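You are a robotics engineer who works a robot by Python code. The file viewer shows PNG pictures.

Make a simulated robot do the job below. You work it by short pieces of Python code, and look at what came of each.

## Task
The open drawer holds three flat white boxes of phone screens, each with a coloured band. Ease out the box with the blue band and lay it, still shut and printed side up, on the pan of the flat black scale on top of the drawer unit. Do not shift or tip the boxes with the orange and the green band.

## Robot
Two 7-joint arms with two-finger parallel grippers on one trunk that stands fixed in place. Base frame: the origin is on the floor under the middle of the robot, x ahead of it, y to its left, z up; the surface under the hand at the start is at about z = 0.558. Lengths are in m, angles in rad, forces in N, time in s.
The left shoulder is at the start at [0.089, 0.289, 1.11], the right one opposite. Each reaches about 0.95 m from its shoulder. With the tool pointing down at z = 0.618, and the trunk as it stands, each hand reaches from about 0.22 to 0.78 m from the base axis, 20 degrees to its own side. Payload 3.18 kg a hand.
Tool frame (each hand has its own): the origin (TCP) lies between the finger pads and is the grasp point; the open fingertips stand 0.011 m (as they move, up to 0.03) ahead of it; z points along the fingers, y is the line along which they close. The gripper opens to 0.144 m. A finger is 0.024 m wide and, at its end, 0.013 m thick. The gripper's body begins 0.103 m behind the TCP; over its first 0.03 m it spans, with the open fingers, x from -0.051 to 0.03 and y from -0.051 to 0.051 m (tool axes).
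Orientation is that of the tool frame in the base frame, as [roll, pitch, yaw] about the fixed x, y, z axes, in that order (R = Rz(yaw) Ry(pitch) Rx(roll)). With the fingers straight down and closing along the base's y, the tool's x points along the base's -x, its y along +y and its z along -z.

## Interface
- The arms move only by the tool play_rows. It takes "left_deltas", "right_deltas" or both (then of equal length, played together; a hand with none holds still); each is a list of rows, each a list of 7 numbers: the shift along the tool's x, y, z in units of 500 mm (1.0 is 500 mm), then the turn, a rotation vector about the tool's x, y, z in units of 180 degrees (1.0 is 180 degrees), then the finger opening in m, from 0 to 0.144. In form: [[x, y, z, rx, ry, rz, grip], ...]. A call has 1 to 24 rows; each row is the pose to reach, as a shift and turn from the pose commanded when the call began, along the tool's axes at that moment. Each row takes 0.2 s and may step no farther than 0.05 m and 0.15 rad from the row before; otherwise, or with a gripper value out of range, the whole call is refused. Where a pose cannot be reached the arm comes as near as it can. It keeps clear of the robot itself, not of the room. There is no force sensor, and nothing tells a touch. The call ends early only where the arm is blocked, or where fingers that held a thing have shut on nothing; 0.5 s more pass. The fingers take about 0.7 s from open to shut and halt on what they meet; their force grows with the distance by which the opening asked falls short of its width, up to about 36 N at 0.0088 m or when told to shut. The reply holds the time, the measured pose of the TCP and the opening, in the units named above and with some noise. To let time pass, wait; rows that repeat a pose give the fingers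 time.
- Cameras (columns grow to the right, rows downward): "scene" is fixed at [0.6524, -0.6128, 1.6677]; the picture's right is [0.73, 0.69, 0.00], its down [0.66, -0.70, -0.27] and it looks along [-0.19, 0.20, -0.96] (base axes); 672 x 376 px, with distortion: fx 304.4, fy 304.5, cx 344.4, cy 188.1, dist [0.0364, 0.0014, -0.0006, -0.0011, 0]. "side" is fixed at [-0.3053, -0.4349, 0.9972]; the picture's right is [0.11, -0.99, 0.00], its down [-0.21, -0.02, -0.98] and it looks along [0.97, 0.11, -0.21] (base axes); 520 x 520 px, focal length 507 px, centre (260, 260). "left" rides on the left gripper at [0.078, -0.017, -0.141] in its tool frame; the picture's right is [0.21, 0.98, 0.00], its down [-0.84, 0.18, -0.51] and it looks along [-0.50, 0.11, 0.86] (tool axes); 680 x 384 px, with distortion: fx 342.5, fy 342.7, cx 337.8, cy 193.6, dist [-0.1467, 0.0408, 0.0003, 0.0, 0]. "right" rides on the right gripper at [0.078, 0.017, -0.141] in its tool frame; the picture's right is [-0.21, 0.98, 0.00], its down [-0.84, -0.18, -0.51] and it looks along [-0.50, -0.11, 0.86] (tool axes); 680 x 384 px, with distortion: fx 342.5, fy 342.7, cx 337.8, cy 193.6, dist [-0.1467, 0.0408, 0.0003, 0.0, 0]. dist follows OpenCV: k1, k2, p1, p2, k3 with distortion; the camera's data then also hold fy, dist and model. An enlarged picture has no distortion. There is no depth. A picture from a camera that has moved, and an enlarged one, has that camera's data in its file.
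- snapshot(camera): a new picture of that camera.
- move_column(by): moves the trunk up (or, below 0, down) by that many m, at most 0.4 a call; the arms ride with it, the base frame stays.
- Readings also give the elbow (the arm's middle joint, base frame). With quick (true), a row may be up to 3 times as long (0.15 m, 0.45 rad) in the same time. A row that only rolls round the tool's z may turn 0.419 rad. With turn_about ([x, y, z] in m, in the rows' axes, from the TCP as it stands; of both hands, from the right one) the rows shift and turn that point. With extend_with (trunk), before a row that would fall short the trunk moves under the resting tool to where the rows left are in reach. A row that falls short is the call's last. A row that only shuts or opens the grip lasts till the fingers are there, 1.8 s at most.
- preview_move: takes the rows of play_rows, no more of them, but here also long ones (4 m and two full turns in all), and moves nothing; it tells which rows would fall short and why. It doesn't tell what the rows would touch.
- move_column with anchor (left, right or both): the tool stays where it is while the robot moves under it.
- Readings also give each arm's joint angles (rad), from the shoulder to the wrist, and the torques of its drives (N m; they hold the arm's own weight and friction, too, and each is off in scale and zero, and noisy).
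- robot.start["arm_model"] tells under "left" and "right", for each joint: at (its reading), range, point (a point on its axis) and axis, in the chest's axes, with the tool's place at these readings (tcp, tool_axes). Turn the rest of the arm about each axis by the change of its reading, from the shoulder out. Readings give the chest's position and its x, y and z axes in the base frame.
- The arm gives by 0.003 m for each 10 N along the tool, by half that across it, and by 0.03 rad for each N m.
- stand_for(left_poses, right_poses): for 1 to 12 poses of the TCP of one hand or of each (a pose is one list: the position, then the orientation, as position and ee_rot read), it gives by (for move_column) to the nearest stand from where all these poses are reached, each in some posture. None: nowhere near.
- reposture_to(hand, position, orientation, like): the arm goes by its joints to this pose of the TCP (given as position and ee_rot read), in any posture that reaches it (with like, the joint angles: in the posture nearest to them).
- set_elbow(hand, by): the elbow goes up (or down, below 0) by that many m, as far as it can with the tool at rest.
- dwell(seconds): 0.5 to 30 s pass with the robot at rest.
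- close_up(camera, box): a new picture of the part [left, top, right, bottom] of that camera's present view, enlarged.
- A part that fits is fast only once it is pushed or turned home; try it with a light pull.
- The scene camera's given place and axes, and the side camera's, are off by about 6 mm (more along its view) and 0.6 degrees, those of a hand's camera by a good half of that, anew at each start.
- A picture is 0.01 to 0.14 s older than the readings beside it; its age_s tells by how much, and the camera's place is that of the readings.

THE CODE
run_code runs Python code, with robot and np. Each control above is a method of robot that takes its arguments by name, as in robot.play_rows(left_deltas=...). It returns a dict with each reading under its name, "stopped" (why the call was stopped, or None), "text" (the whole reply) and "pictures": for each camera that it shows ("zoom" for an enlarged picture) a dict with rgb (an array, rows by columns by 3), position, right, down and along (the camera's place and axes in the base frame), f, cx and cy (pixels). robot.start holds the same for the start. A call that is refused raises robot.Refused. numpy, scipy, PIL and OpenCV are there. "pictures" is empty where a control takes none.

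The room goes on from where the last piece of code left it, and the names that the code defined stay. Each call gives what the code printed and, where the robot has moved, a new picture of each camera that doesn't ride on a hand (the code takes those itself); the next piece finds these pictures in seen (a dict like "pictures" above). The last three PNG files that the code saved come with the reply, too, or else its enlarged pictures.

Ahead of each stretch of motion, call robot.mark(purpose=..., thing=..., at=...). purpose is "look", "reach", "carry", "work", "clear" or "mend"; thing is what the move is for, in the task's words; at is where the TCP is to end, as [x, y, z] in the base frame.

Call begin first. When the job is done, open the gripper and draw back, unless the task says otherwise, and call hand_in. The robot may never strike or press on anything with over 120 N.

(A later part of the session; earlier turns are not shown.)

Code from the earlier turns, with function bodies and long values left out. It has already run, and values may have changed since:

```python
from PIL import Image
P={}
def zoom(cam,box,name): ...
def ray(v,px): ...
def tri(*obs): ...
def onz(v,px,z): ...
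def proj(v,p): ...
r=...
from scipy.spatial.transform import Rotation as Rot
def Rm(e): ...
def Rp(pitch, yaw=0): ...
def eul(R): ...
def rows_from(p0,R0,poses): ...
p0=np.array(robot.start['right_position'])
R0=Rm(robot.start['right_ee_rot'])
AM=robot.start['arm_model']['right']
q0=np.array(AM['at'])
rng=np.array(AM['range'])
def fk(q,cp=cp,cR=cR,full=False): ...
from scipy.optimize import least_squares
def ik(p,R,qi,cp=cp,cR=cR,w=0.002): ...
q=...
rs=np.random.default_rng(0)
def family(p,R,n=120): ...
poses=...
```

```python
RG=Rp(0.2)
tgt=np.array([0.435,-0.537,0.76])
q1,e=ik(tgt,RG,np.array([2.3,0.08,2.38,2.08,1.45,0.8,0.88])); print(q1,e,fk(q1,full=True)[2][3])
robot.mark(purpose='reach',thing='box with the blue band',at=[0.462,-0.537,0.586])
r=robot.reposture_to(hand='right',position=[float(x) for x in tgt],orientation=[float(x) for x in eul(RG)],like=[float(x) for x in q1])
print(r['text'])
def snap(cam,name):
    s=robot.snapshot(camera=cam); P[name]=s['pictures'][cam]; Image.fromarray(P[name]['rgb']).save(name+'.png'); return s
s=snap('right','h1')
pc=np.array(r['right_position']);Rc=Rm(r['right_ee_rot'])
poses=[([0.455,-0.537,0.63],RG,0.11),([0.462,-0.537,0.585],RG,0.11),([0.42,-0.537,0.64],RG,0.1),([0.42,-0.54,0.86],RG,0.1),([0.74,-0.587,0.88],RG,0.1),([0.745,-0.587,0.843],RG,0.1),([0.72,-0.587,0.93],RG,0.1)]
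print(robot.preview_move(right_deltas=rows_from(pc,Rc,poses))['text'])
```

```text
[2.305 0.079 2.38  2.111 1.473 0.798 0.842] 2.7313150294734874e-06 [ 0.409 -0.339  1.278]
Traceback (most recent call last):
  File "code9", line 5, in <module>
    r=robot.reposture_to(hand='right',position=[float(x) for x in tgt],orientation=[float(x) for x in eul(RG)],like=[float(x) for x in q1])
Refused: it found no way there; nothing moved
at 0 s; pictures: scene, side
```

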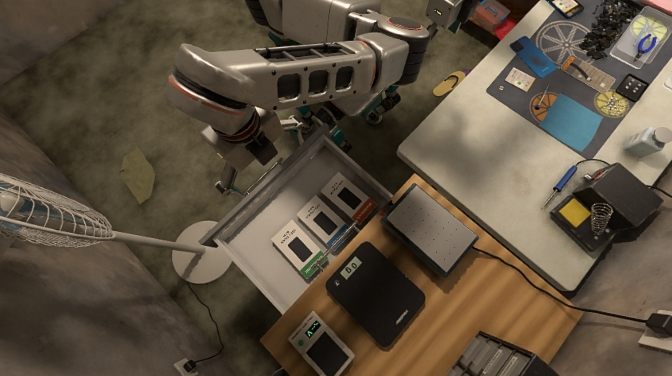

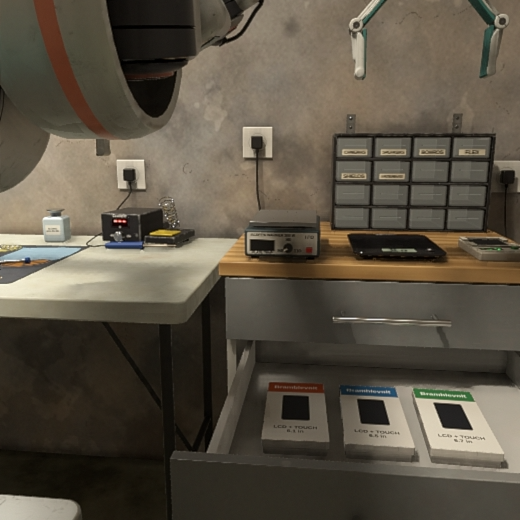

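```python
pl0=np.array(robot.start['left_position']);Rl0=Rm(robot.start['left_ee_rot'])
for dl in ([0,0.08,0],[0,0.15,0],[0,0.25,0.0]):
    R=RG
    poses=[([0.41,-0.555,0.95],R,0.11),([0.45,-0.537,0.70],R,0.11),([0.46,-0.537,0.585],R,0.11),([0.42,-0.537,0.64],R,0.1),([0.42,-0.54,0.88],R,0.1),([0.74,-0.587,0.88],R,0.1),([0.745,-0.587,0.843],R,0.1)]
    lp=[(pl0+dl,Rl0,0.144)]*len(poses)
    print(dl,robot.preview_move(right_deltas=rows_from(p0,R0,poses),left_deltas=rows_from(pl0,Rl0,lp))['text'])
zoom('scene',[150,0,500,200],'c4');
```

```text
[0, 0.08, 0] right hand would fall short: row 2, 3, 4, 5 (row 2: the arm would meet the robot's body; short by 0.177 m and 0.0 rad; another posture of the arm reaches the last pose; with extend_with the robot looks for a place from which the rows are in reach)
[0, 0.15, 0] right hand would fall short: row 2, 3, 4, 5 (row 2: the arm would meet the robot's body; short by 0.177 m and 0.0 rad; another posture of the arm reaches the last pose; with extend_with the robot looks for a place from which the rows are in reach)
[0, 0.25, 0.0] right hand would fall short: row 2, 3, 4, 5, 6, 7 (row 2: the arm would meet the robot's body; short by 0.174 m and 0.0 rad; another posture of the arm reaches the last pose; with extend_with the robot looks for a place from which the rows are in reach)
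c4 (378, 672, 3) {'position': array([ 0.652, -0.613,  1.668]), 'right': array([0.725, 0.689, 0.   ]), 'down': array([ 0.662, -0.698, -0.274]), 'along': array([-0.189,  0.199, -0.962]), 'f': 583.1, 'cx': 371.2, 'cy': 354.7, 'age_s': 0.018}
at 0 s; pictures: scene, side, c4.png
```

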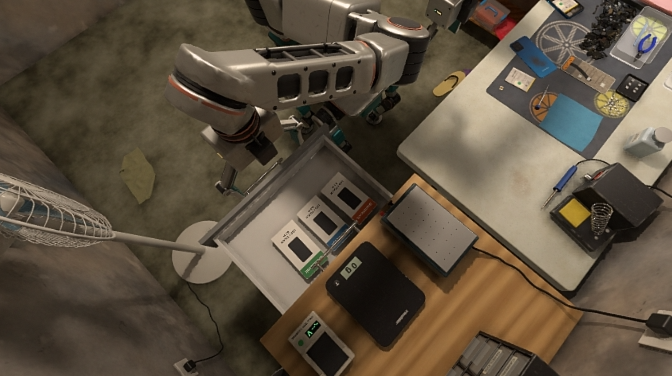

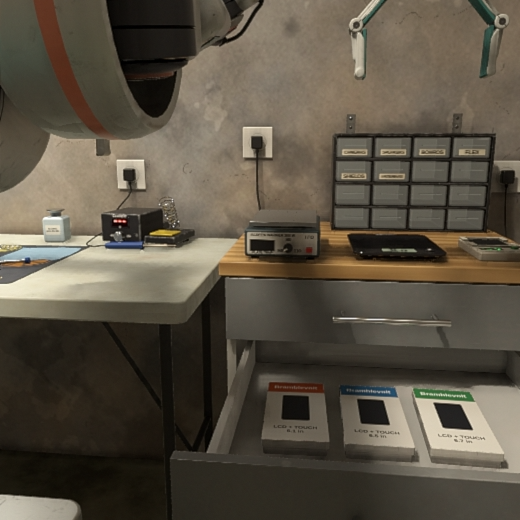

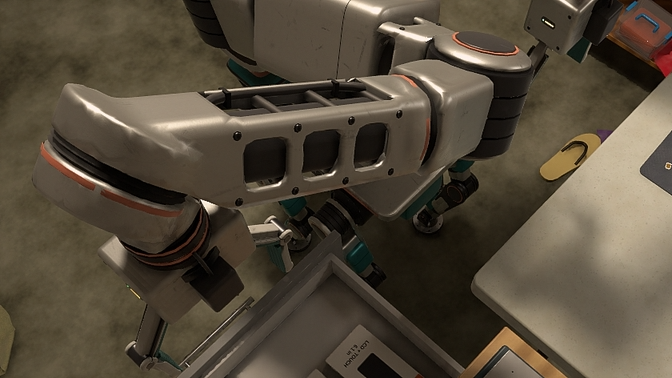

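```python
def pv(poses,lp=None):
    kw=dict()
    if poses: kw['right_deltas']=rows_from(p0,R0,poses)
    if lp: kw['left_deltas']=rows_from(pl0,Rl0,lp)
    return robot.preview_move(**kw)['text']
print('left toward right',pv(None,[(pl0+[0,-0.2,0],Rl0,0.144)]))
print('right toward left',pv([(p0+[0,0.2,0],R0,0.144)]))
print('right toward left, left away',pv([(p0,R0,0.144),(p0+[0,0.2,0],R0,0.144)],[(pl0+[0,0.25,0],Rl0,0.144)]*2))
for z in (0.92,0.9,0.88,0.86,0.84,0.8,0.75):
    print(z,pv([([0.42,-0.55,z],RG,0.144)]))
for y in (-0.6,-0.65,-0.7,-0.75):
  for x in (0.35,0.45):
    print(x,y,pv([([x,y,0.92],RG,0.144),([x,y,0.78],RG,0.144),([0.44,-0.55,0.68],RG,0.144),([0.46,-0.537,0.585],RG,0.11)]))
```

```text
left toward right left hand would fall short: row 1 (row 1: the arm would meet the other arm; short by 0.129 m and 0.0 rad; no clear posture reaches the last pose from here; with extend_with the robot looks for a place from which the rows are in reach)
right toward left right hand would fall short: row 1 (row 1: the arm would meet the robot's body; short by 0.169 m and 0.0 rad; another posture of the arm reaches the last pose; with extend_with the robot looks for a place from which the rows are in reach)
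right toward left, left away right hand would fall short: row 2 (row 2: the arm would meet the robot's body; short by 0.167 m and 0.0 rad; another posture of the arm reaches the last pose; with extend_with the robot looks for a place from which the rows are in reach)
0.92 every row is in reach
0.9 every row is in reach
0.88 every row is in reach
0.86 right hand would fall short: row 1 (row 1: the arm would meet the robot's body; short by 0.013 m and 0.017 rad; another posture of the arm reaches the last pose; with extend_with the robot looks for a place from which the rows are in reach)
0.84 right hand would fall short: row 1 (row 1: the arm would meet the robot's body; short by 0.031 m and 0.017 rad; another posture of the arm reaches the last pose; with extend_with the robot looks for a place from which the rows are in reach)
0.8 right hand would fall short: row 1 (row 1: the arm would meet the robot's body; short by 0.073 m and 0.052 rad; another posture of the arm reaches the last pose; with extend_with the robot looks for a place from which the rows are in reach)
0.75 right hand would fall short: row 1 (row 1: the arm would meet the robot's body; short by 0.121 m and 0.07 rad; another posture of the arm reaches the last pose; with extend_with the robot looks for a place from which the rows are in reach)
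0.35 -0.6 right hand would fall short: row 3 (row 3: the arm would meet the robot's body; short by 0.13 m and 0.0 rad; another posture of the arm reaches the last pose; with extend_with the robot looks for a place from which the rows are in reach)
0.45 -0.6 right hand would fall short: row 2 (row 2: the arm would meet the robot's body; short by 0.029 m and 0.0 rad; another posture of the arm reaches the last pose; with extend_with the robot looks for a place from which the rows are in reach)
0.35 -0.65 right hand would fall short: row 3 (row 3: the arm would meet the robot's body; short by 0.125 m and 0.0 rad; another posture of the arm reaches the last pose; with extend_with the robot looks for a place from which the rows are in reach)
0.45 -0.65 right hand would fall short: row 3, 4 (row 3: the arm would meet the robot's body; short by 0.103 m and 0.0 rad; another posture of the arm reaches the last pose; with extend_with the robot looks for a place from which the rows are in reach)
0.35 -0.7 right hand would fall short: row 3, 4 (row 3: the arm would meet the robot's body; short by 0.111 m and 0.0 rad; another posture of the arm reaches the last pose; with extend_with the robot looks for a place from which the rows are in reach)
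0.45 -0.7 right hand would fall short: row 3, 4 (row 3: the arm would meet the robot's body; short by 0.096 m and 0.0 rad; another posture of the arm reaches the last pose; with extend_with the robot looks for a place from which the rows are in reach)
0.35 -0.75 right hand would fall short: row 3, 4 (row 3: the arm would meet the robot's body; short by 0.105 m and 0.0 rad; another posture of the arm reaches the last pose; with extend_with the robot looks for a place from which the rows are in reach)
0.45 -0.75 right hand would fall short: row 3, 4 (row 3: the arm would meet the robot's body; short by 0.094 m and 0.0 rad; another posture of the arm reaches the last pose; with extend_with the robot looks for a place from which the rows are in reach)
at 0 s; pictures: scene, side
```

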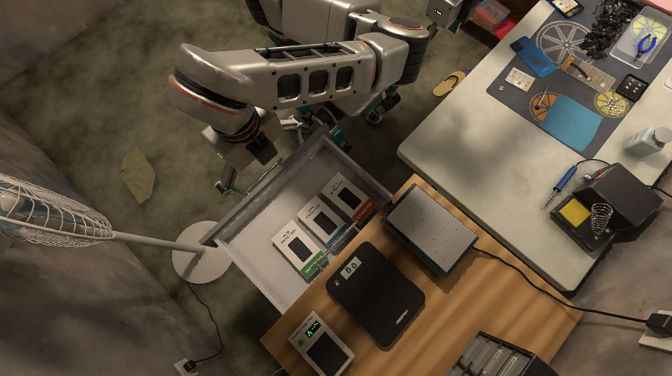

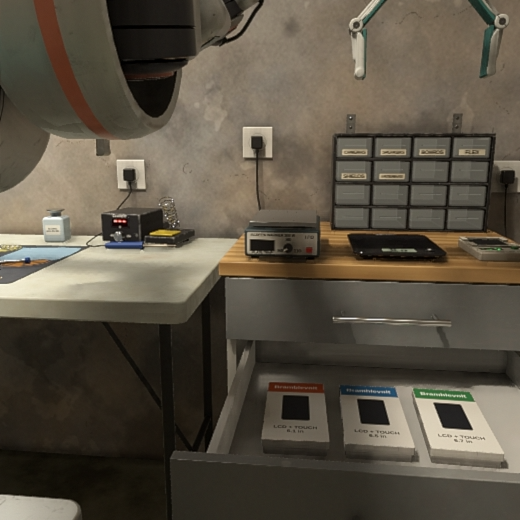

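```python
q,e=ik(p0+[0,0.031,0],R0,q0);print('blocked near',q)
def path_report(q1,show=False):
    pe=fk(q1)[0];dev=0;zmin=9;xmax=0
    for s in np.linspace(0,1,21):
        p,R,pts=fk(q0+(q1-q0)*s,full=True)
        u=(pe-p0)/np.linalg.norm(pe-p0);t=np.clip((p-p0)@u,0,np.linalg.norm(pe-p0));dev=max(dev,np.linalg.norm(p-p0-t*u));zmin=min(zmin,p[2]);xmax=max(xmax,p[0])
        if show and round(s*20)%2==0: print('    ',p,R[:,2],pts[3])
    return round(dev,3),round(zmin,3),round(xmax,3)
def ik_fix(p,R,qi,j,val):
    def f(q):
        a,b=fk(q); return np.r_[a-p,0.3*Rot.from_matrix(b@R.T).as_rotvec(),0.1*(q[j]-val)]
    s=least_squares(f,np.clip(qi,rng[:,0]+1e-3,rng[:,1]-1e-3),bounds=(rng[:,0],rng[:,1]))
    return s.x,np.linalg.norm(s.fun)
for tgt in ([0.43,-0.54,0.78],[0.43,-0.57,0.86],[0.42,-0.6,0.9]):
    print(tgt)
    for v in (2.1,2.2,2.3,2.4,2.5):
        q,e=ik_fix(np.array(tgt),RG,np.array([2.3,0.08,2.38,2.08,1.45,0.8,0.88]),2,v);print('  up',q,round(e,4),path_report(q),fk(q,full=True)[2][3])
    for v in (-0.4,-0.7,-1.0,-1.4,-1.8):
        q,e=ik_fix(np.array(tgt),RG,np.array([1.33,1.776,-1.152,2.189,2.028,-1.597,0.916]),2,v);print('  out',q,round(e,4),path_report(q),fk(q,full=True)[2][3])
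```

```text
blocked near [ 1.956 -0.208  1.053  1.913  0.021  2.694  0.149]
[0.43, -0.54, 0.78]
  up [ 2.063 -0.154  2.1    2.133  1.413  1.276  0.786] 0.0 (np.float64(0.021), np.float64(0.78), np.float64(0.43)) [ 0.44  -0.26   1.204]
  up [ 2.178 -0.079  2.2    2.133  1.416  1.101  0.814] 0.0 (np.float64(0.033), np.float64(0.78), np.float64(0.43)) [ 0.429 -0.285  1.242]
  up [2.295 0.016 2.3   2.133 1.414 0.908 0.849] 0.0 (np.float64(0.05), np.float64(0.78), np.float64(0.43)) [ 0.412 -0.318  1.278]
  up [2.417 0.136 2.4   2.133 1.398 0.692 0.897] 0.0 (np.float64(0.073), np.float64(0.78), np.float64(0.43)) [ 0.386 -0.359  1.311]
  up [2.548 0.29  2.5   2.133 1.339 0.442 0.989] 0.0 (np.float64(0.103), np.float64(0.78), np.float64(0.43)) [ 0.348 -0.411  1.336]
  out [-0.093  2.134 -0.414  2.132  1.758 -0.61   0.721] 0.0017 (np.float64(0.447), np.float64(0.78), np.float64(0.646)) [ 0.167 -0.604  1.279]
  out [ 0.484  1.779 -0.7    2.134  1.725 -1.118  0.829] 0.0 (np.float64(0.481), np.float64(0.78), np.float64(0.66)) [ 0.095 -0.649  1.17 ]
  out [ 0.844  1.722 -1.     2.133  1.727 -1.228  0.847] 0.0 (np.float64(0.523), np.float64(0.78), np.float64(0.664)) [ 0.084 -0.653  1.143]
  out [ 1.29   1.697 -1.4    2.133  1.73  -1.313  0.86 ] 0.0 (np.float64(0.581), np.float64(0.78), np.float64(0.666)) [ 0.077 -0.654  1.122]
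  out [ 1.729  1.699 -1.8    2.133  1.733 -1.385  0.871] 0.0 (np.float64(0.637), np.float64(0.78), np.float64(0.665)) [ 0.072 -0.654  1.104]
[0.43, -0.57, 0.86]
  up [ 2.369 -0.046  2.1    2.095  1.12   1.106  0.956] 0.0 (np.float64(0.045), np.float64(0.86), np.float64(0.43)) [ 0.397 -0.299  1.307]
  up [2.495 0.036 2.2   2.095 1.069 0.917 1.056] 0.0 (np.float64(0.065), np.float64(0.86), np.float64(0.43)) [ 0.37  -0.327  1.34 ]
  up [2.627 0.142 2.3   2.095 0.963 0.715 1.207] 0.0 (np.float64(0.092), np.float64(0.86), np.float64(0.43)) [ 0.335 -0.364  1.369]
  up [2.769 0.28  2.4   2.094 0.716 0.507 1.49 ] 0.0 (np.float64(0.135), np.float64(0.858), np.float64(0.43)) [ 0.291 -0.41   1.389]
  up [2.935 0.467 2.5   2.094 0.027 0.361 2.165] 0.0 (np.float64(0.22), np.float64(0.848), np.float64(0.43)) [ 0.233 -0.47   1.393]
  out [ 0.175  2.191 -0.496  2.085  2.13  -0.818  0.467] 0.0112 (np.float64(0.487), np.float64(0.86), np.float64(0.646)) [ 0.119 -0.594  1.309]
  out [ 0.654  1.896 -0.7    2.095  2.    -1.246  0.691] 0.0 (np.float64(0.517), np.float64(0.86), np.float64(0.645)) [ 0.066 -0.64   1.208]
  out [ 1.067  1.796 -1.     2.095  1.987 -1.444  0.768] 0.0 (np.float64(0.563), np.float64(0.86), np.float64(0.648)) [ 0.056 -0.65   1.159]
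  out [ 1.546  1.757 -1.4    2.095  1.987 -1.586  0.82 ] 0.0 (np.float64(0.623), np.float64(0.86), np.float64(0.646)) [ 0.053 -0.653  1.123]
  out [ 2.011  1.76  -1.8    2.095  1.993 -1.707  0.864] 0.0 (np.float64(0.681), np.float64(0.86), np.float64(0.64)) [ 0.053 -0.652  1.094]
[0.42, -0.6, 0.9]
  up [2.547 0.055 2.1   2.038 0.904 1.011 1.09 ] 0.0 (np.float64(0.066), np.float64(0.9), np.float64(0.42)) [ 0.355 -0.336  1.356]
  up [2.684 0.145 2.2   2.038 0.783 0.827 1.259] 0.0 (np.float64(0.092), np.float64(0.9), np.float64(0.42)) [ 0.318 -0.367  1.384]
  up [2.831 0.262 2.3   2.038 0.546 0.649 1.528] 0.0 (np.float64(0.131), np.float64(0.898), np.float64(0.42)) [ 0.272 -0.406  1.404]
  up [2.967 0.388 2.385 2.036 0.162 0.537 1.911] 0.0016 (np.float64(0.181), np.float64(0.89), np.float64(0.42)) [ 0.226 -0.447  1.41 ]
  up [2.967 0.397 2.401 2.031 0.117 0.533 1.963] 0.0108 (np.float64(0.187), np.float64(0.888), np.float64(0.423)) [ 0.226 -0.449  1.408]
  out [ 0.315  2.213 -0.558  2.021  2.291 -0.956  0.346] 0.0181 (np.float64(0.505), np.float64(0.901), np.float64(0.645)) [ 0.089 -0.59   1.317]
  out [ 0.688  1.995 -0.7    2.038  2.153 -1.265  0.55 ] 0.0 (np.float64(0.53), np.float64(0.9), np.float64(0.64)) [ 0.046 -0.629  1.237]
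  out [ 1.167  1.848 -1.     2.038  2.117 -1.555  0.696] 0.0 (np.float64(0.58), np.float64(0.9), np.float64(0.64)) [ 0.036 -0.646  1.165]
  out [ 1.677  1.797 -1.4    2.038  2.117 -1.744  0.783] 0.0 (np.float64(0.644), np.float64(0.9), np.float64(0.634)) [ 0.038 -0.651  1.12 ]
  out [ 2.165  1.8   -1.8    2.038  2.13  -1.906  0.856] 0.0 (np.float64(0.704), np.float64(0.9), np.float64(0.621)) [ 0.043 -0.65   1.083]
at 0 s; pictures: none, as the robot has not moved
```

```python
def sim(q,wps,R=RG):
    p=fk(q)[0]
    for w in wps:
        w=np.array(w);n=int(np.ceil(np.linalg.norm(w-p)/0.02))
        for s in range(1,n+1): q,e=ik(p+(w-p)*s/n,R,q)
        p=w; print('    ',w,q,round(e,4),fk(q,full=True)[2][3])
wps=[[0.455,-0.537,0.63],[0.462,-0.537,0.585],[0.42,-0.54,0.68],[0.44,-0.57,0.86],[0.6,-0.58,0.88],[0.745,-0.587,0.843]]
for tgt,v in (([0.43,-0.54,0.78],2.4),([0.43,-0.54,0.78],2.5),([0.43,-0.57,0.86],2.2),([0.43,-0.57,0.86],2.3),([0.42,-0.6,0.9],2.1),([0.42,-0.6,0.9],2.3)):
    q,e=ik_fix(np.array(tgt),RG,np.array([2.3,0.08,2.38,2.08,1.45,0.8,0.88]),2,v);print(tgt,q);sim(q,wps)
```

```text
[0.43, -0.54, 0.78] [2.417 0.136 2.4   2.133 1.398 0.692 0.897]
     [ 0.455 -0.537  0.63 ] [1.999 0.188 2.566 1.875 1.764 0.717 0.718] 0.0 [ 0.439 -0.374  1.169]
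     [ 0.462 -0.537  0.585] [1.851 0.153 2.566 1.763 1.812 0.768 0.751] 0.0 [ 0.447 -0.361  1.117]
     [ 0.42 -0.54  0.68] [2.091 0.142 2.452 2.043 1.717 0.839 0.633] 0.0 [ 0.434 -0.36   1.204]
     [ 0.44 -0.57  0.86] [ 2.44  -0.002  2.172  2.069  1.082  0.991  1.048] 0.0 [ 0.383 -0.314  1.326]
     [ 0.6  -0.58  0.88] [ 2.247 -0.034  2.157  1.543  0.882  1.211  1.486] 0.0 [ 0.419 -0.303  1.266]
     [ 0.745 -0.587  0.843] [1.921 0.159 2.107 0.733 0.78  1.416 1.909] 0.0 [ 0.442 -0.373  1.152]
[0.43, -0.54, 0.78] [2.548 0.29  2.5   2.133 1.339 0.442 0.989]
     [ 0.455 -0.537  0.63 ] [1.999 0.188 2.566 1.875 1.764 0.717 0.718] 0.0 [ 0.439 -0.374  1.169]
     [ 0.462 -0.537  0.585] [1.851 0.153 2.566 1.763 1.812 0.768 0.751] 0.0 [ 0.447 -0.361  1.117]
     [ 0.42 -0.54  0.68] [2.091 0.142 2.452 2.043 1.717 0.839 0.633] 0.0 [ 0.434 -0.36   1.204]
     [ 0.44 -0.57  0.86] [ 2.44  -0.002  2.172  2.069  1.082  0.991  1.048] 0.0 [ 0.383 -0.314  1.326]
     [ 0.6  -0.58  0.88] [ 2.247 -0.034  2.157  1.543  0.882  1.211  1.486] 0.0 [ 0.419 -0.303  1.266]
     [ 0.745 -0.587  0.843] [1.921 0.159 2.107 0.733 0.78  1.416 1.909] 0.0 [ 0.442 -0.373  1.152]
[0.43, -0.57, 0.86] [2.495 0.036 2.2   2.095 1.069 0.917 1.056]
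     [ 0.455 -0.537  0.63 ] [1.981 0.16  2.542 1.875 1.759 0.756 0.73 ] 0.0 [ 0.442 -0.365  1.164]
     [ 0.462 -0.537  0.585] [1.851 0.153 2.566 1.763 1.812 0.768 0.751] 0.0 [ 0.447 -0.361  1.117]
     [ 0.42 -0.54  0.68] [2.091 0.142 2.452 2.043 1.717 0.839 0.633] 0.0 [ 0.434 -0.36   1.204]
     [ 0.44 -0.57  0.86] [ 2.44  -0.002  2.172  2.069  1.082  0.991  1.048] 0.0 [ 0.383 -0.314  1.326]
     [ 0.6  -0.58  0.88] [ 2.247 -0.034  2.157  1.543  0.882  1.211  1.486] 0.0 [ 0.419 -0.303  1.266]
     [ 0.745 -0.587  0.843] [1.921 0.159 2.107 0.733 0.78  1.416 1.909] 0.0 [ 0.442 -0.373  1.152]
[0.43, -0.57, 0.86] [2.627 0.142 2.3   2.095 0.963 0.715 1.207]
     [ 0.455 -0.537  0.63 ] [2.    0.188 2.566 1.875 1.764 0.717 0.718] 0.0 [ 0.439 -0.374  1.169]
     [ 0.462 -0.537  0.585] [1.851 0.153 2.566 1.763 1.812 0.768 0.751] 0.0 [ 0.447 -0.361  1.117]
     [ 0.42 -0.54  0.68] [2.091 0.142 2.452 2.043 1.717 0.839 0.633] 0.0 [ 0.434 -0.36   1.204]
     [ 0.44 -0.57  0.86] [ 2.44  -0.002  2.172  2.069  1.082  0.991  1.048] 0.0 [ 0.383 -0.314  1.326]
     [ 0.6  -0.58  0.88] [ 2.247 -0.034  2.157  1.543  0.882  1.211  1.486] 0.0 [ 0.419 -0.303  1.266]
     [ 0.745 -0.587  0.843] [1.921 0.159 2.107 0.733 0.78  1.416 1.909] 0.0 [ 0.442 -0.373  1.152]
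[0.42, -0.6, 0.9] [2.547 0.055 2.1   2.038 0.904 1.011 1.09 ]
     [ 0.455 -0.537  0.63 ] [1.987 0.169 2.549 1.875 1.76  0.743 0.726] 0.0 [ 0.441 -0.367  1.165]
     [ 0.462 -0.537  0.585] [1.851 0.153 2.566 1.763 1.812 0.768 0.751] 0.0 [ 0.447 -0.361  1.117]
     [ 0.42 -0.54  0.68] [2.091 0.142 2.452 2.043 1.717 0.839 0.633] 0.0 [ 0.434 -0.36   1.204]
     [ 0.44 -0.57  0.86] [ 2.44  -0.002  2.172  2.069  1.082  0.991  1.048] 0.0 [ 0.383 -0.314  1.326]
     [ 0.6  -0.58  0.88] [ 2.247 -0.034  2.157  1.543  0.882  1.211  1.486] 0.0 [ 0.419 -0.303  1.266]
     [ 0.745 -0.587  0.843] [1.921 0.159 2.107 0.733 0.78  1.416 1.909] 0.0 [ 0.442 -0.373  1.152]
[0.42, -0.6, 0.9] [2.831 0.262 2.3   2.038 0.546 0.649 1.528]
     [ 0.455 -0.537  0.63 ] [2.    0.188 2.566 1.875 1.764 0.717 0.718] 0.0 [ 0.439 -0.374  1.169]
     [ 0.462 -0.537  0.585] [1.851 0.153 2.566 1.763 1.812 0.768 0.751] 0.0 [ 0.447 -0.361  1.117]
     [ 0.42 -0.54  0.68] [2.091 0.142 2.452 2.043 1.717 0.839 0.633] 0.0 [ 0.434 -0.36   1.204]
     [ 0.44 -0.57  0.86] [ 2.44  -0.002  2.172  2.069  1.082  0.991  1.048] 0.0 [ 0.383 -0.314  1.326]
     [ 0.6  -0.58  0.88] [ 2.247 -0.034  2.157  1.543  0.882  1.211  1.486] 0.0 [ 0.419 -0.303  1.266]
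     [ 0.745 -0.587  0.843] [1.921 0.159 2.107 0.733 0.78  1.416 1.909] 0.0 [ 0.442 -0.373  1.152]
at 0 s; pictures: none, as the robot has not moved
```

```python
robot.mark(purpose='reach',thing='box with the blue band',at=[0.462,-0.537,0.586])
r=None
for tgt,v in (([0.42,-0.57,0.86],2.2),([0.42,-0.57,0.86],2.3),([0.41,-0.6,0.88],2.1),([0.41,-0.6,0.88],2.2),([0.41,-0.6,0.88],2.3),([0.40,-0.6,0.95],1.8),([0.40,-0.6,0.95],2.0)):
    q1,e=ik_fix(np.array(tgt),RG,np.array([2.3,0.08,2.38,2.08,1.45,0.8,0.88]),2,v)
    try:
        r=robot.reposture_to(hand='right',position=tgt,orientation=[float(x) for x in eul(RG)],like=[float(x) for x in q1])
        print(tgt,q1);print(r['text']);break
    except robot.Refused as ex: print(tgt,q1,ex)
def snap(cam,name):
    s=robot.snapshot(camera=cam); P[name]=s['pictures'][cam]; Image.fromarray(P[name]['rgb']).save(name+'.png'); return s
if r:
    s=snap('right','h1')
    pc=np.array(r['right_position']);Rc=Rm(r['right_ee_rot'])
    poses=[([0.455,-0.537,0.63],RG,0.11),([0.462,-0.537,0.585],RG,0.11),([0.42,-0.54,0.68],RG,0.1),([0.43,-0.57,0.86],RG,0.1),([0.74,-0.587,0.87],RG,0.1),([0.745,-0.587,0.843],RG,0.1),([0.72,-0.587,0.93],RG,0.1)]
    print(robot.preview_move(right_deltas=rows_from(pc,Rc,poses))['text'])
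```

```text
[0.42, -0.57, 0.86] [2.518 0.052 2.2   2.119 1.073 0.892 1.036] it found no way there; nothing moved
[0.42, -0.57, 0.86] [2.657 0.163 2.3   2.119 0.958 0.681 1.199]
clock: 3.8
left_position: [0.4153, -0.0468, 1.0012]
left_ee_rot: [-3.14, -0.001, -3.14]
left_gripper_width: 0.144
left_joint angles: [2.054, 0.084, -1.461, 1.778, -1.918, 2.005, -2.082]
left_joint torques: [20.37, 2.69, 10.35, -3.12, -0.12, -0.2, 0.03]
left_elbow: [0.4396, 0.287, 1.2181]
right_position: [0.4207, -0.5684, 0.8606]
right_ee_rot: [-3.14, 0.199, -3.142]
right_gripper_width: 0.1438
right_joint angles: [2.62, 0.133, 2.276, 2.117, 0.997, 0.735, 1.152]
right_joint torques: [13.96, -8.01, -2.68, -3.24, 0.22, 0.12, 0.08]
right_elbow: [0.3382, -0.3651, 1.367]
trunk travel left (down, up): [-0.193, 0.176]
chest position: [0.0688, -0.0005, 1.114]
chest axes: [[0.9825, 0.0, -0.186], [0.0, 1.0, 0.0], [0.186, 0.0, 0.9825]]
right hand would fall short: row 4 (row 4: the arm would meet the robot's body; short by 0.144 m and 0.0 rad; another posture of the arm reaches the last pose; with extend_with the robot looks for a place from which the rows are in reach)
at 4 s; pictures: scene, side, h1.png
```

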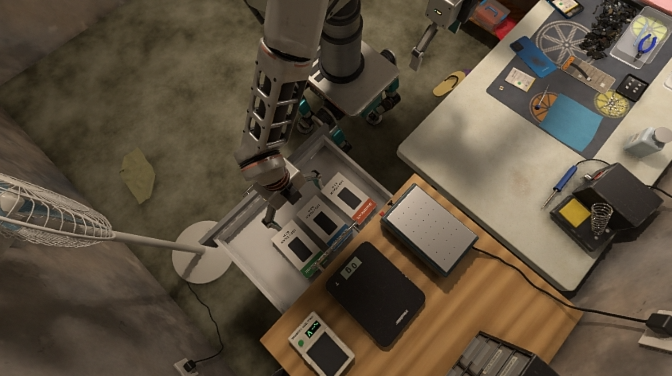

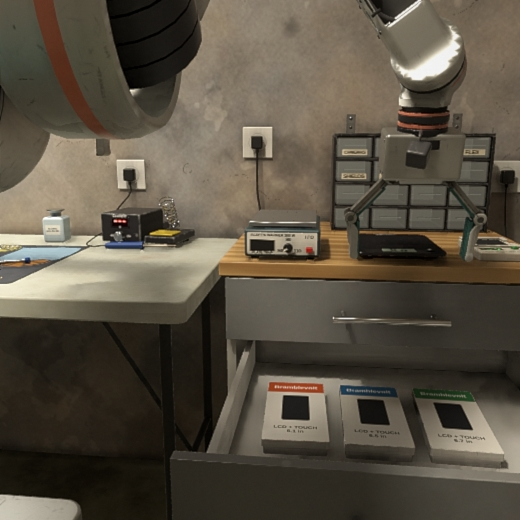

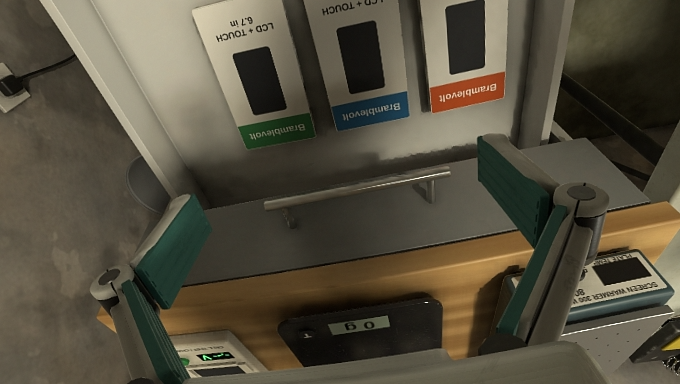

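```python
for y3,y4 in ((-0.56,-0.59),(-0.58,-0.6),(-0.59,-0.62),(-0.6,-0.64)):
    poses=[([0.455,-0.537,0.63],RG,0.11),([0.462,-0.537,0.585],RG,0.11),([0.455,-0.537,0.625],RG,0.1),([0.425,y3,0.68],RG,0.1),([0.425,y4,0.76],RG,0.1),([0.45,y4,0.86],RG,0.1),([0.55,y4,0.885],RG,0.1),([0.74,-0.587,0.87],RG,0.1),([0.745,-0.587,0.843],RG,0.1),([0.72,-0.587,0.93],RG,0.1)]
    print(y3,y4,robot.preview_move(right_deltas=rows_from(pc,Rc,poses))['text'])
zoom('right',[220,0,520,160],'h1z')
zoom('right',[250,280,470,384],'h1s')
zoom('side',[330,120,500,290],'s6');
```

```text
-0.56 -0.59 right hand would fall short: row 6 (row 6: the arm would meet the robot's body; short by 0.069 m and 0.0 rad; another posture of the arm reaches the last pose; with extend_with the robot looks for a place from which the rows are in reach)
-0.58 -0.6 right hand would fall short: row 6, 7, 8, 9, 10 (row 6: the arm would meet the robot's body; short by 0.047 m and 0.0 rad; another posture of the arm reaches the last pose; with extend_with the robot looks for a place from which the rows are in reach)
-0.59 -0.62 right hand would fall short: row 7, 8, 9, 10 (row 7: the arm would meet the robot's body; short by 0.096 m and 0.0 rad; another posture of the arm reaches the last pose; with extend_with the robot looks for a place from which the rows are in reach)
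-0.6 -0.64 every row is in reach
h1z (385, 680, 3) {'position': array([ 0.316, -0.553,  0.983]), 'right': array([0.204, 0.978, 0.04 ]), 'down': array([ 0.726, -0.178,  0.664]), 'along': array([ 0.657, -0.107, -0.746]), 'f': 716.9, 'cx': 263.2, 'cy': 448.9, 'age_s': 0.028}
h1s (385, 680, 3) {'position': array([ 0.316, -0.553,  0.983]), 'right': array([0.204, 0.978, 0.04 ]), 'down': array([ 0.726, -0.178,  0.664]), 'along': array([ 0.657, -0.107, -0.746]), 'f': 994.3, 'cx': 269.3, 'cy': -229.7, 'age_s': 0.028}
s6 (520, 520, 3) {'position': array([-0.305, -0.435,  0.997]), 'right': array([ 0.109, -0.994,  0.   ]), 'down': array([-0.208, -0.023, -0.978]), 'along': array([ 0.972,  0.107, -0.209]), 'f': 1550.7, 'cx': -214.1, 'cy': 428.2, 'age_s': 0.044}
at 4 s; pictures: scene, side, h1z.png, h1s.png, s6.png
```

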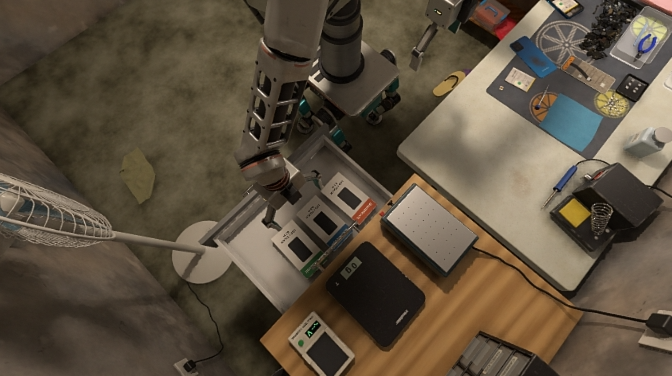

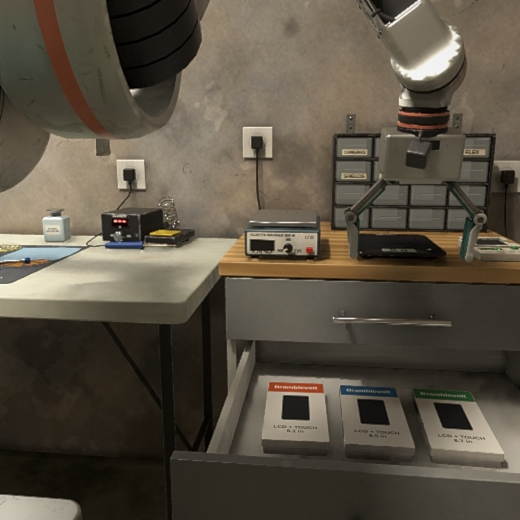

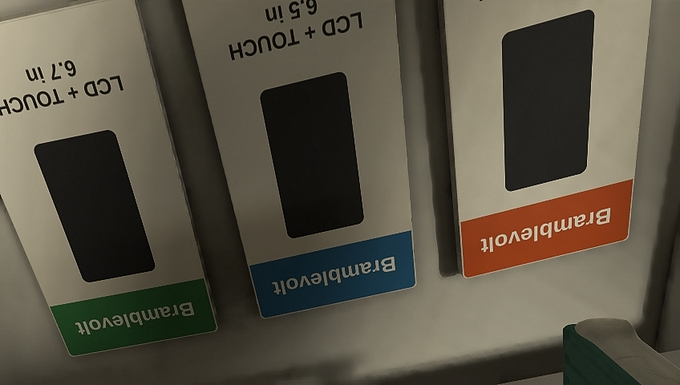

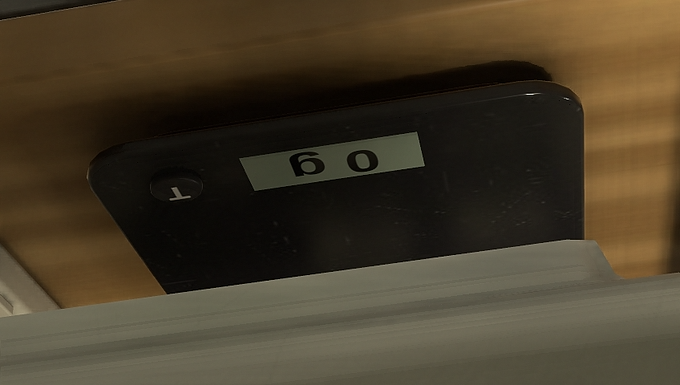

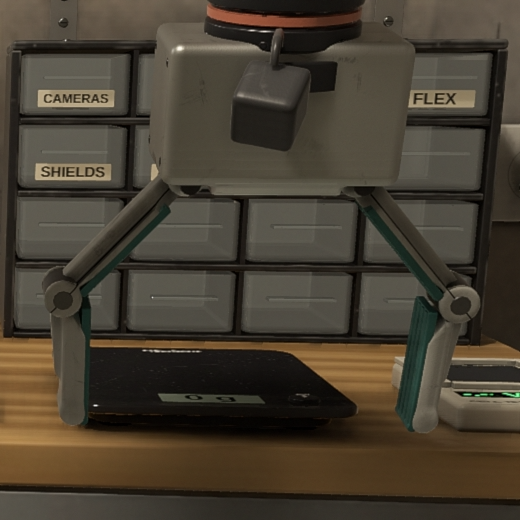

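```python
np.set_printoptions(precision=4,suppress=True,linewidth=160)
d={'blue FL':[('h1z',(417,286)),('r1',(413,319)),('s1',(71,48))],
'blue FR':[('h1z',(261,319)),('r1',(297,343)),('s1',(349,61))],
'band L':[('h1z',(412,230)),('r1',(406,275)),('s1',(77,97))],
'band R':[('h1z',(249,265)),('r1',(287,301)),('s1',(364,111))],
'disp NL':[('h1s',(416,131)),('r2',(358,83)),('s2',(198,285))],
'disp NR':[('h1s',(239,158)),('r2',(257,101)),('s2',(340,289))],
'disp FL':[('h1s',(424,166)),('r2',(364,115)),('s2',(194,275))],
'disp FR':[('h1s',(254,190)),('r2',(265,132)),('s2',(331,278))],
'T':[('h1s',(177,191)),('r2',(220,127)),('s2',(392,279))],
'handle L':[('h1',(451,173)),('c',(412,150)),('b',(217,194))],
'handle R':[('h1',(265,205)),('c',(298,172)),('b',(408,201))]}
for k,o in d.items(): print(k,tri(*o),tri(*o[:2]))
for z in (0.58,0.584):
  print(z)
  for k,px in dict(blueL0=(417,286),blueL1=(396,2),blueR0=(261,319),blueR1=(183,2),orR0=(463,279),orR1=(443,2),grL0=(218,330),grL1=(141,2)).items(): print(' ',k,onz('h1z',px,z))
# box heights from the side view
def onx(v,px,x):
    o,dd=ray(P[v],px); return (o+dd*(x-o[0])/dd[0]).round(4)
print(onx('s4',(260,220),0.37),onx('s4',(260,264),0.37),onx('s4',(260,305),0.373))
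```

```text
blue FL (array([ 0.5594, -0.4877,  0.5813]), [0.0015, 0.0022, 0.0027]) (array([ 0.5628, -0.4881,  0.5735]), [0.001, 0.001])
blue FR (array([ 0.5601, -0.5883,  0.5816]), [0.0015, 0.0023, 0.0032]) (array([ 0.5643, -0.5905,  0.5722]), [0.0006, 0.0006])
band L (array([ 0.5207, -0.4883,  0.5815]), [0.0012, 0.0023, 0.0028]) (array([ 0.5225, -0.4891,  0.5763]), [0.0011, 0.0011])
band R (array([ 0.5216, -0.5881,  0.5815]), [0.0016, 0.0032, 0.0036]) (array([ 0.5273, -0.591 ,  0.5665]), [0.0013, 0.0013])
disp NL (array([ 0.6302, -0.5614,  0.8175]), [0.0007, 0.0014, 0.0021]) (array([ 0.6296, -0.5625,  0.8178]), [0.0003, 0.0003])
disp NR (array([ 0.6308, -0.6221,  0.8175]), [0.0008, 0.0009, 0.0015]) (array([ 0.6297, -0.6226,  0.8186]), [0.0001, 0.0001])
disp FL (array([ 0.6541, -0.5619,  0.8178]), [0.0003, 0.0012, 0.0014]) (array([ 0.653 , -0.5625,  0.8187]), [0.0005, 0.0005])
disp FR (array([ 0.6544, -0.6223,  0.8179]), [0.0005, 0.0009, 0.0013]) (array([ 0.6533, -0.6228,  0.8187]), [0.0003, 0.0003])
T (array([ 0.6431, -0.6471,  0.8201]), [0.0007, 0.0011, 0.0018]) (array([ 0.6425, -0.6478,  0.8207]), [0.0002, 0.0002])
handle L (array([ 0.5587, -0.4718,  0.7067]), [0.0017, 0.0026, 0.0009]) (array([ 0.5561, -0.4731,  0.7107]), [0.002, 0.002])
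handle R (array([ 0.5582, -0.6738,  0.7062]), [0.0019, 0.001, 0.0019]) (array([ 0.5611, -0.6763,  0.7012]), [0.0008, 0.0008])
0.58
  blueL0 [ 0.5586 -0.4881  0.58  ]
  blueL1 [ 0.4004 -0.4883  0.58  ]
  blueR0 [ 0.5596 -0.5892  0.58  ]
  blueR1 [ 0.3785 -0.5895  0.58  ]
  orR0 [ 0.5602 -0.4593  0.58  ]
  orR1 [ 0.4053 -0.4657  0.58  ]
  grL0 [ 0.5613 -0.6183  0.58  ]
  grL1 [ 0.3743 -0.6092  0.58  ]
0.584
  blueL0 [ 0.5562 -0.4888  0.584 ]
  blueL1 [ 0.3996 -0.489   0.584 ]
  blueR0 [ 0.5572 -0.5888  0.584 ]
  blueR1 [ 0.3779 -0.5891  0.584 ]
  orR0 [ 0.5578 -0.4602  0.584 ]
  orR1 [ 0.4044 -0.4666  0.584 ]
  grL0 [ 0.5589 -0.6177  0.584 ]
  grL1 [ 0.3737 -0.6086  0.584 ]
[ 0.37   -0.5352  0.5814] [ 0.37   -0.5358  0.5692] [ 0.373  -0.5369  0.5558]
at 4 s; pictures: none, as the robot has not moved
```

```python
from scipy.interpolate import splprep,splev
def meas(n=4):
    S=[robot.snapshot(camera='right') for i in range(n)]
    return np.mean([s['right_position'] for s in S],0),Rot.from_euler('xyz',[s['right_ee_rot'] for s in S]).mean().as_matrix(),np.mean([s['right_gripper_width'] for s in S])
pm,Rmm,_=meas();print(pm,eul(Rmm))
cmd=dict(p=pm.copy(),R=RG.copy())
def ease(n): 
    t=np.arange(1,n+1)/n; return 0.5-0.5*np.cos(np.pi*t)
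def play(poses,**kw):
    r=robot.play_rows(right_deltas=rows_from(cmd['p'],cmd['R'],poses),**kw)
    cmd['p']=np.array(poses[-1][0],float);cmd['R']=poses[-1][1]
    print('stopped',r['stopped'],'cmd',cmd['p'],'\n',{k:r[k] for k in ('clock','right_position','right_ee_rot','right_gripper_width','right_joint angles','right_joint torques','chest position')})
    if r['stopped']: print(r['text'])
    return r
def line(p1,n,g0,g1=None,R=None):
    g1=g0 if g1 is None else g1; R=cmd['R'] if R is None else R
    rv=Rot.from_matrix(cmd['R'].T@R).as_rotvec()
    return [(cmd['p']+(np.array(p1)-cmd['p'])*s,cmd['R']@Rot.from_rotvec(rv*s).as_matrix(),g0+(g1-g0)*min(1,(i+1)/4)) for i,s in enumerate(ease(n))]
robot.mark(purpose='reach',thing='box with the blue band',at=[0.461,-0.5387,0.589])
r=play(line([0.459,-0.5387,0.625],10,0.144,0.111))
snap('right','h2');zoom('right',[130,20,620,300],'h2z');zoom('side',[305,335,455,485],'s7');
```

```text
Traceback (most recent call last):
  File "code17", line 5, in <module>
    pm,Rmm,_=meas();print(pm,eul(Rmm))
             ~~~~^^
  File "code17", line 4, in meas
    return np.mean([s['right_position'] for s in S],0),Rot.from_euler('xyz',[s['right_ee_rot'] for s in S]).mean().as_matrix(),np.mean([s['right_gripper_width'] for s in S])
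                    ~^^^^^^^^^^^^^^^^^^
KeyError: 'right_position'
at 4 s; pictures: none, as the robot has not moved
```

```python
cmd=dict(p=pc.copy(),R=RG.copy())
def ease(n): 
    t=np.arange(1,n+1)/n; return 0.5-0.5*np.cos(np.pi*t)
def play(poses,**kw):
    r=robot.play_rows(right_deltas=rows_from(cmd['p'],cmd['R'],poses),**kw)
    cmd['p']=np.array(poses[-1][0],float);cmd['R']=poses[-1][1]
    print('stopped',r['stopped'],'cmd',cmd['p'],'\n',{k:r.get(k) for k in ('clock','right_position','right_ee_rot','right_gripper_width','right_joint angles','right_joint torques','chest position')})
    if r['stopped']: print(r['text'])
    return r
def line(p1,n,g0,g1=None,R=None):
    g1=g0 if g1 is None else g1; R=cmd['R'] if R is None else R
    rv=Rot.from_matrix(cmd['R'].T@R).as_rotvec()
    return [(cmd['p']+(np.array(p1)-cmd['p'])*s,cmd['R']@Rot.from_rotvec(rv*s).as_matrix(),g0+(g1-g0)*min(1,(i+1)/4)) for i,s in enumerate(ease(n))]
robot.mark(purpose='reach',thing='box with the blue band',at=[0.461,-0.5387,0.589])
r=play(line([0.459,-0.5387,0.625],10,0.144,0.111))
snap('right','h2');zoom('right',[130,20,620,300],'h2z');zoom('side',[305,335,455,485],'s7');
```

```text
stopped None cmd [ 0.459  -0.5387  0.625 ] 
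 {'clock': 6.4, 'right_position': [0.4582, -0.5399, 0.6242], 'right_ee_rot': [3.142, 0.199, -3.142], 'right_gripper_width': 0.1112, 'right_joint angles': [1.827, -0.002, 2.375, 1.847, 1.737, 1.004, 0.81], 'right_joint torques': [19.29, -2.15, -5.93, 1.3, 0.34, 0.14, 0.04], 'chest position': [0.0687, -0.0005, 1.114]}
h2z (385, 680, 3) {'position': array([ 0.3538, -0.5234,  0.7474]), 'right': array([0.2046, 0.978 , 0.0404]), 'down': array([ 0.7262, -0.1793,  0.6637]), 'along': array([ 0.6563, -0.1065, -0.7469]), 'f': 418.2, 'cx': 283.7, 'cy': 240.1, 'age_s': 0.019}
s7 (520, 520, 3) {'position': array([-0.3053, -0.4349,  0.9972]), 'right': array([ 0.1092, -0.994 ,  0.    ]), 'down': array([-0.2083, -0.0229, -0.9778]), 'along': array([ 0.972 ,  0.1067, -0.2095]), 'f': 1757.5, 'cx': -156.0, 'cy': -260.0, 'age_s': 0.034}
at 6 s; pictures: scene, side, h2.png, h2z.png, s7.png
```

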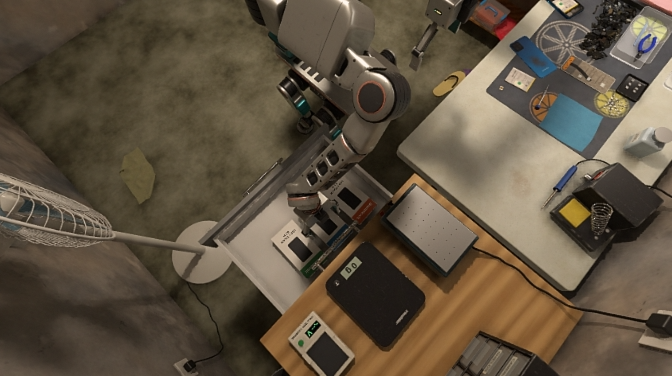

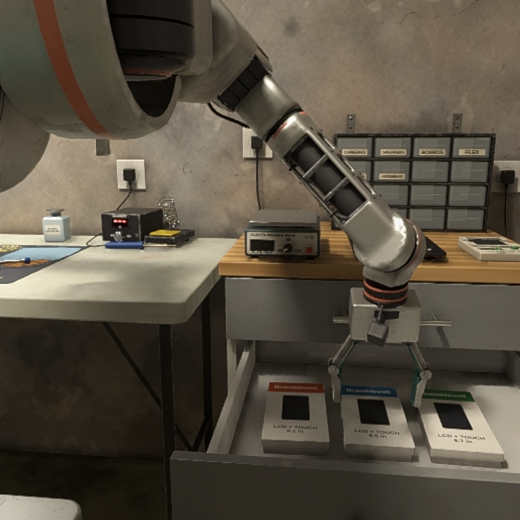

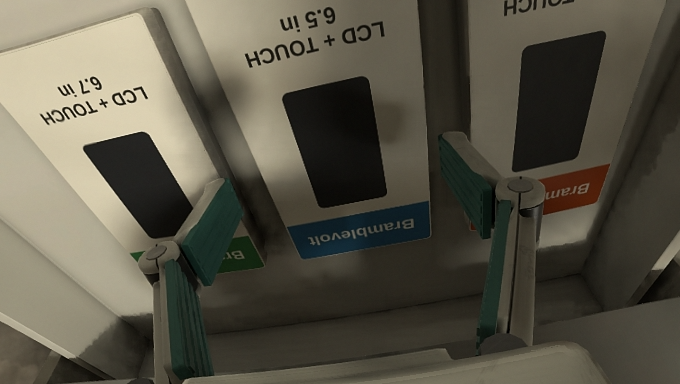

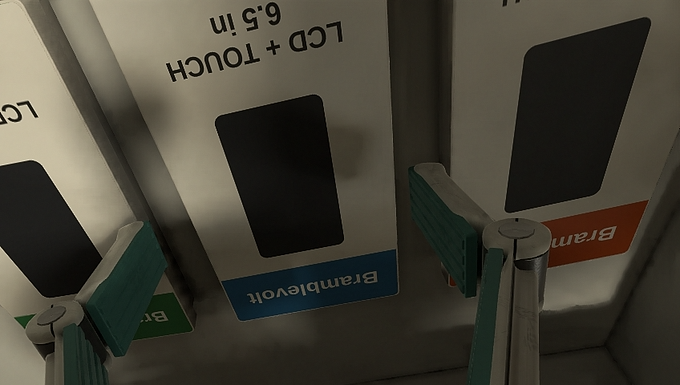

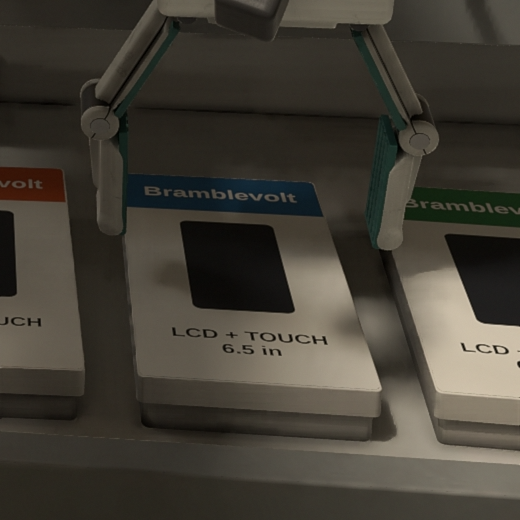

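```python
for k,px in dict(blueL0=(399,294),blueL1=(386,2),blueR0=(238,323),blueR1=(85,2),orR0=(450,170),orR1=(453,2),grL0=(195,331),grL1=(36,2)).items(): print(' ',k,onz('h2z',px,0.581))
print(tri(('h2z',(399,294)),('h1z',(417,286))),tri(('h2z',(238,323)),('h1z',(261,319))))
print(tri(('h2z',(397,249)),('h1z',(412,230))),tri(('h2z',(221,281)),('h1z',(249,265))))
print('tipL',tri(('h2z',(409,166)),('s7',(126,233))),'tipR',tri(('h2z',(149,220)),('s7',(376,248))))
pm=np.array(r['right_position'])
for sy in (1,-1):
    t=pm+RG@np.array([0.012,sy*0.0556,0.022]);print(t,proj('h2z',t),proj('s7',t))
for y3,y4 in ((-0.58,-0.62),(-0.6,-0.64),(-0.6,-0.66)):
    poses=[([0.462,-0.537,0.589],RG,0.11),([0.455,-0.537,0.625],RG,0.1),([0.425,y3,0.68],RG,0.1),([0.425,y4,0.76],RG,0.1),([0.45,y4,0.86],RG,0.1),([0.55,y4,0.885],RG,0.1),([0.74,-0.587,0.87],RG,0.1),([0.745,-0.587,0.843],RG,0.1),([0.72,-0.587,0.93],RG,0.1)]
    print(y3,y4,robot.preview_move(right_deltas=rows_from(cmd['p'],cmd['R'],poses))['text'])
```

```text
blueL0 [ 0.5601 -0.4876  0.581 ]
  blueL1 [ 0.3975 -0.4884  0.581 ]
  blueR0 [ 0.5627 -0.5902  0.581 ]
  blueR1 [ 0.375  -0.5916  0.581 ]
  orR0 [ 0.4755 -0.4617  0.581 ]
  orR1 [ 0.4027 -0.4646  0.581 ]
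  grL0 [ 0.5636 -0.6195  0.581 ]
  grL1 [ 0.3714 -0.608   0.581 ]
(array([ 0.5559, -0.4886,  0.5844]), [0.0003, 0.0003]) (array([ 0.556 , -0.5884,  0.5861]), [0.0003, 0.0003])
(array([ 0.5179, -0.4889,  0.5845]), [0.0004, 0.0004]) (array([ 0.5186, -0.5878,  0.5844]), [0.0004, 0.0004])
tipL (array([ 0.4557, -0.4845,  0.601 ]), [0.0014, 0.0014]) tipR (array([ 0.4553, -0.5977,  0.6018]), [0.0014, 0.0014])
[ 0.4508 -0.4843  0.6003] [412.4 155.6] [128.7 241.1]
[ 0.4508 -0.5955  0.6003] [153.1 207.1] [375.5 254.1]
-0.58 -0.62 right hand would fall short: row 6, 7, 8, 9 (row 6: the arm would meet the robot's body; short by 0.099 m and 0.0 rad; another posture of the arm reaches the last pose; with extend_with the robot looks for a place from which the rows are in reach)
-0.6 -0.64 every row is in reach
-0.6 -0.66 every row is in reach
at 6 s; pictures: scene, side
```

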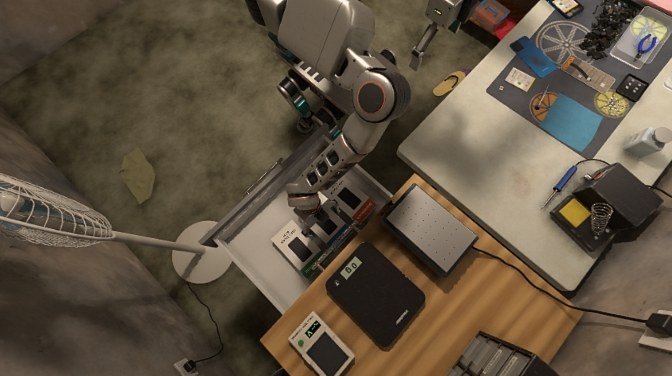

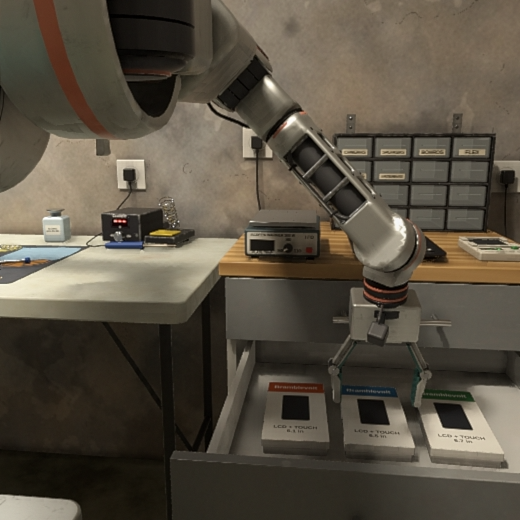

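```python
robot.mark(purpose='reach',thing='box with the blue band',at=[0.460,-0.538,0.589])
G=0.0945
tg=[0.461,-0.5368,0.5898]
poses=line(tg,5,0.111)+[(np.array(tg),RG,0.111),(np.array(tg),RG,G),(np.array(tg),RG,G)]
r=play(poses)
snap('right','h3');zoom('side',[305,345,455,495],'s8');
```

```text
stopped None cmd [ 0.461  -0.5368  0.5898] 
 {'clock': 8.8, 'right_position': [0.4599, -0.5394, 0.5897], 'right_ee_rot': [3.14, 0.199, -3.14], 'right_gripper_width': 0.0999, 'right_joint angles': [1.646, -0.087, 2.274, 1.772, 1.799, 1.141, 0.862], 'right_joint torques': [19.28, -0.5, -6.03, 2.62, 0.39, -0.05, -0.01], 'chest position': [0.0687, -0.0005, 1.1142]}
s8 (520, 520, 3) {'position': array([-0.3053, -0.4349,  0.9972]), 'right': array([ 0.1092, -0.994 ,  0.    ]), 'down': array([-0.2083, -0.0229, -0.9778]), 'along': array([ 0.972 ,  0.1067, -0.2095]), 'f': 1757.5, 'cx': -156.0, 'cy': -294.7, 'age_s': 0.028}
at 9 s; pictures: scene, side, h3.png, s8.png
```

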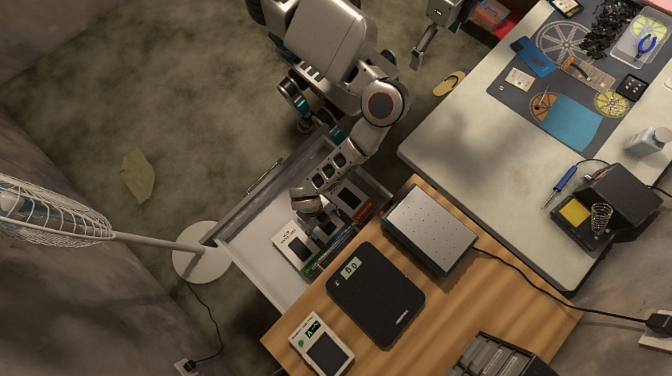

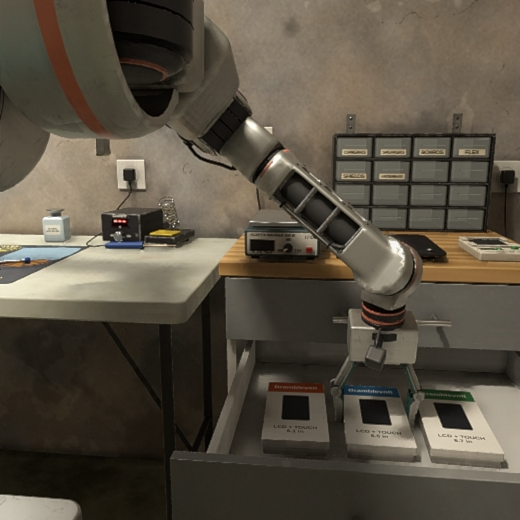

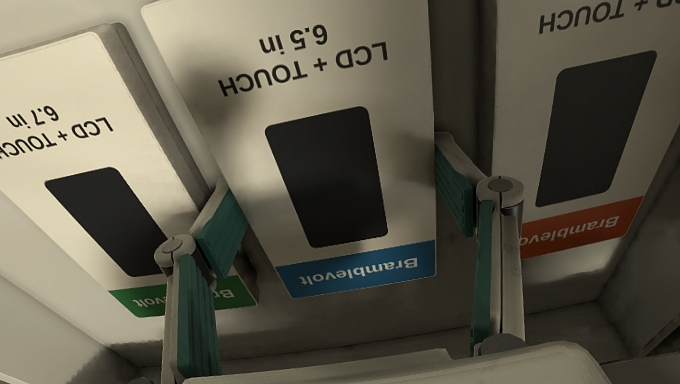

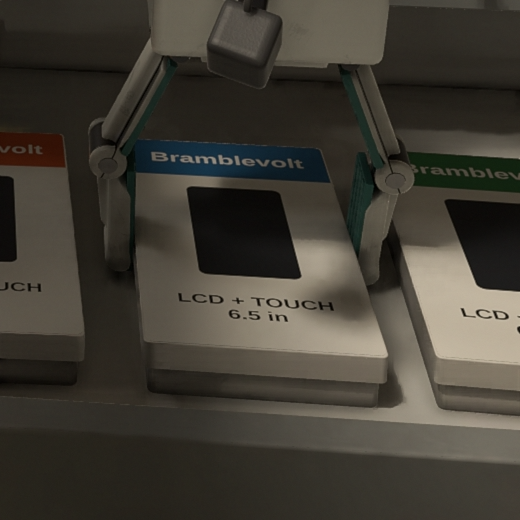

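```python
robot.mark(purpose='carry',thing='box with the blue band',at=[0.742,-0.588,0.85])
r=play(line([0.453,-0.5368,0.636],6,G))
snap('right','h4');zoom('side',[305,325,455,475],'s9');
```

```text
stopped None cmd [ 0.453  -0.5368  0.636 ] 
 {'clock': 10.5, 'right_position': [0.4519, -0.5392, 0.6362], 'right_ee_rot': [3.141, 0.199, -3.14], 'right_gripper_width': 0.0999, 'right_joint angles': [1.737, -0.11, 2.236, 1.888, 1.728, 1.199, 0.817], 'right_joint torques': [20.07, -1.18, -6.98, 2.6, 0.22, 0.13, 0.09], 'chest position': [0.0688, -0.0006, 1.1142]}
s9 (520, 520, 3) {'position': array([-0.3053, -0.4349,  0.9972]), 'right': array([ 0.1092, -0.994 ,  0.    ]), 'down': array([-0.2083, -0.0229, -0.9778]), 'along': array([ 0.972 ,  0.1067, -0.2095]), 'f': 1757.5, 'cx': -156.0, 'cy': -225.3, 'age_s': 0.033}
at 11 s; pictures: scene, side, h4.png, s9.png
```

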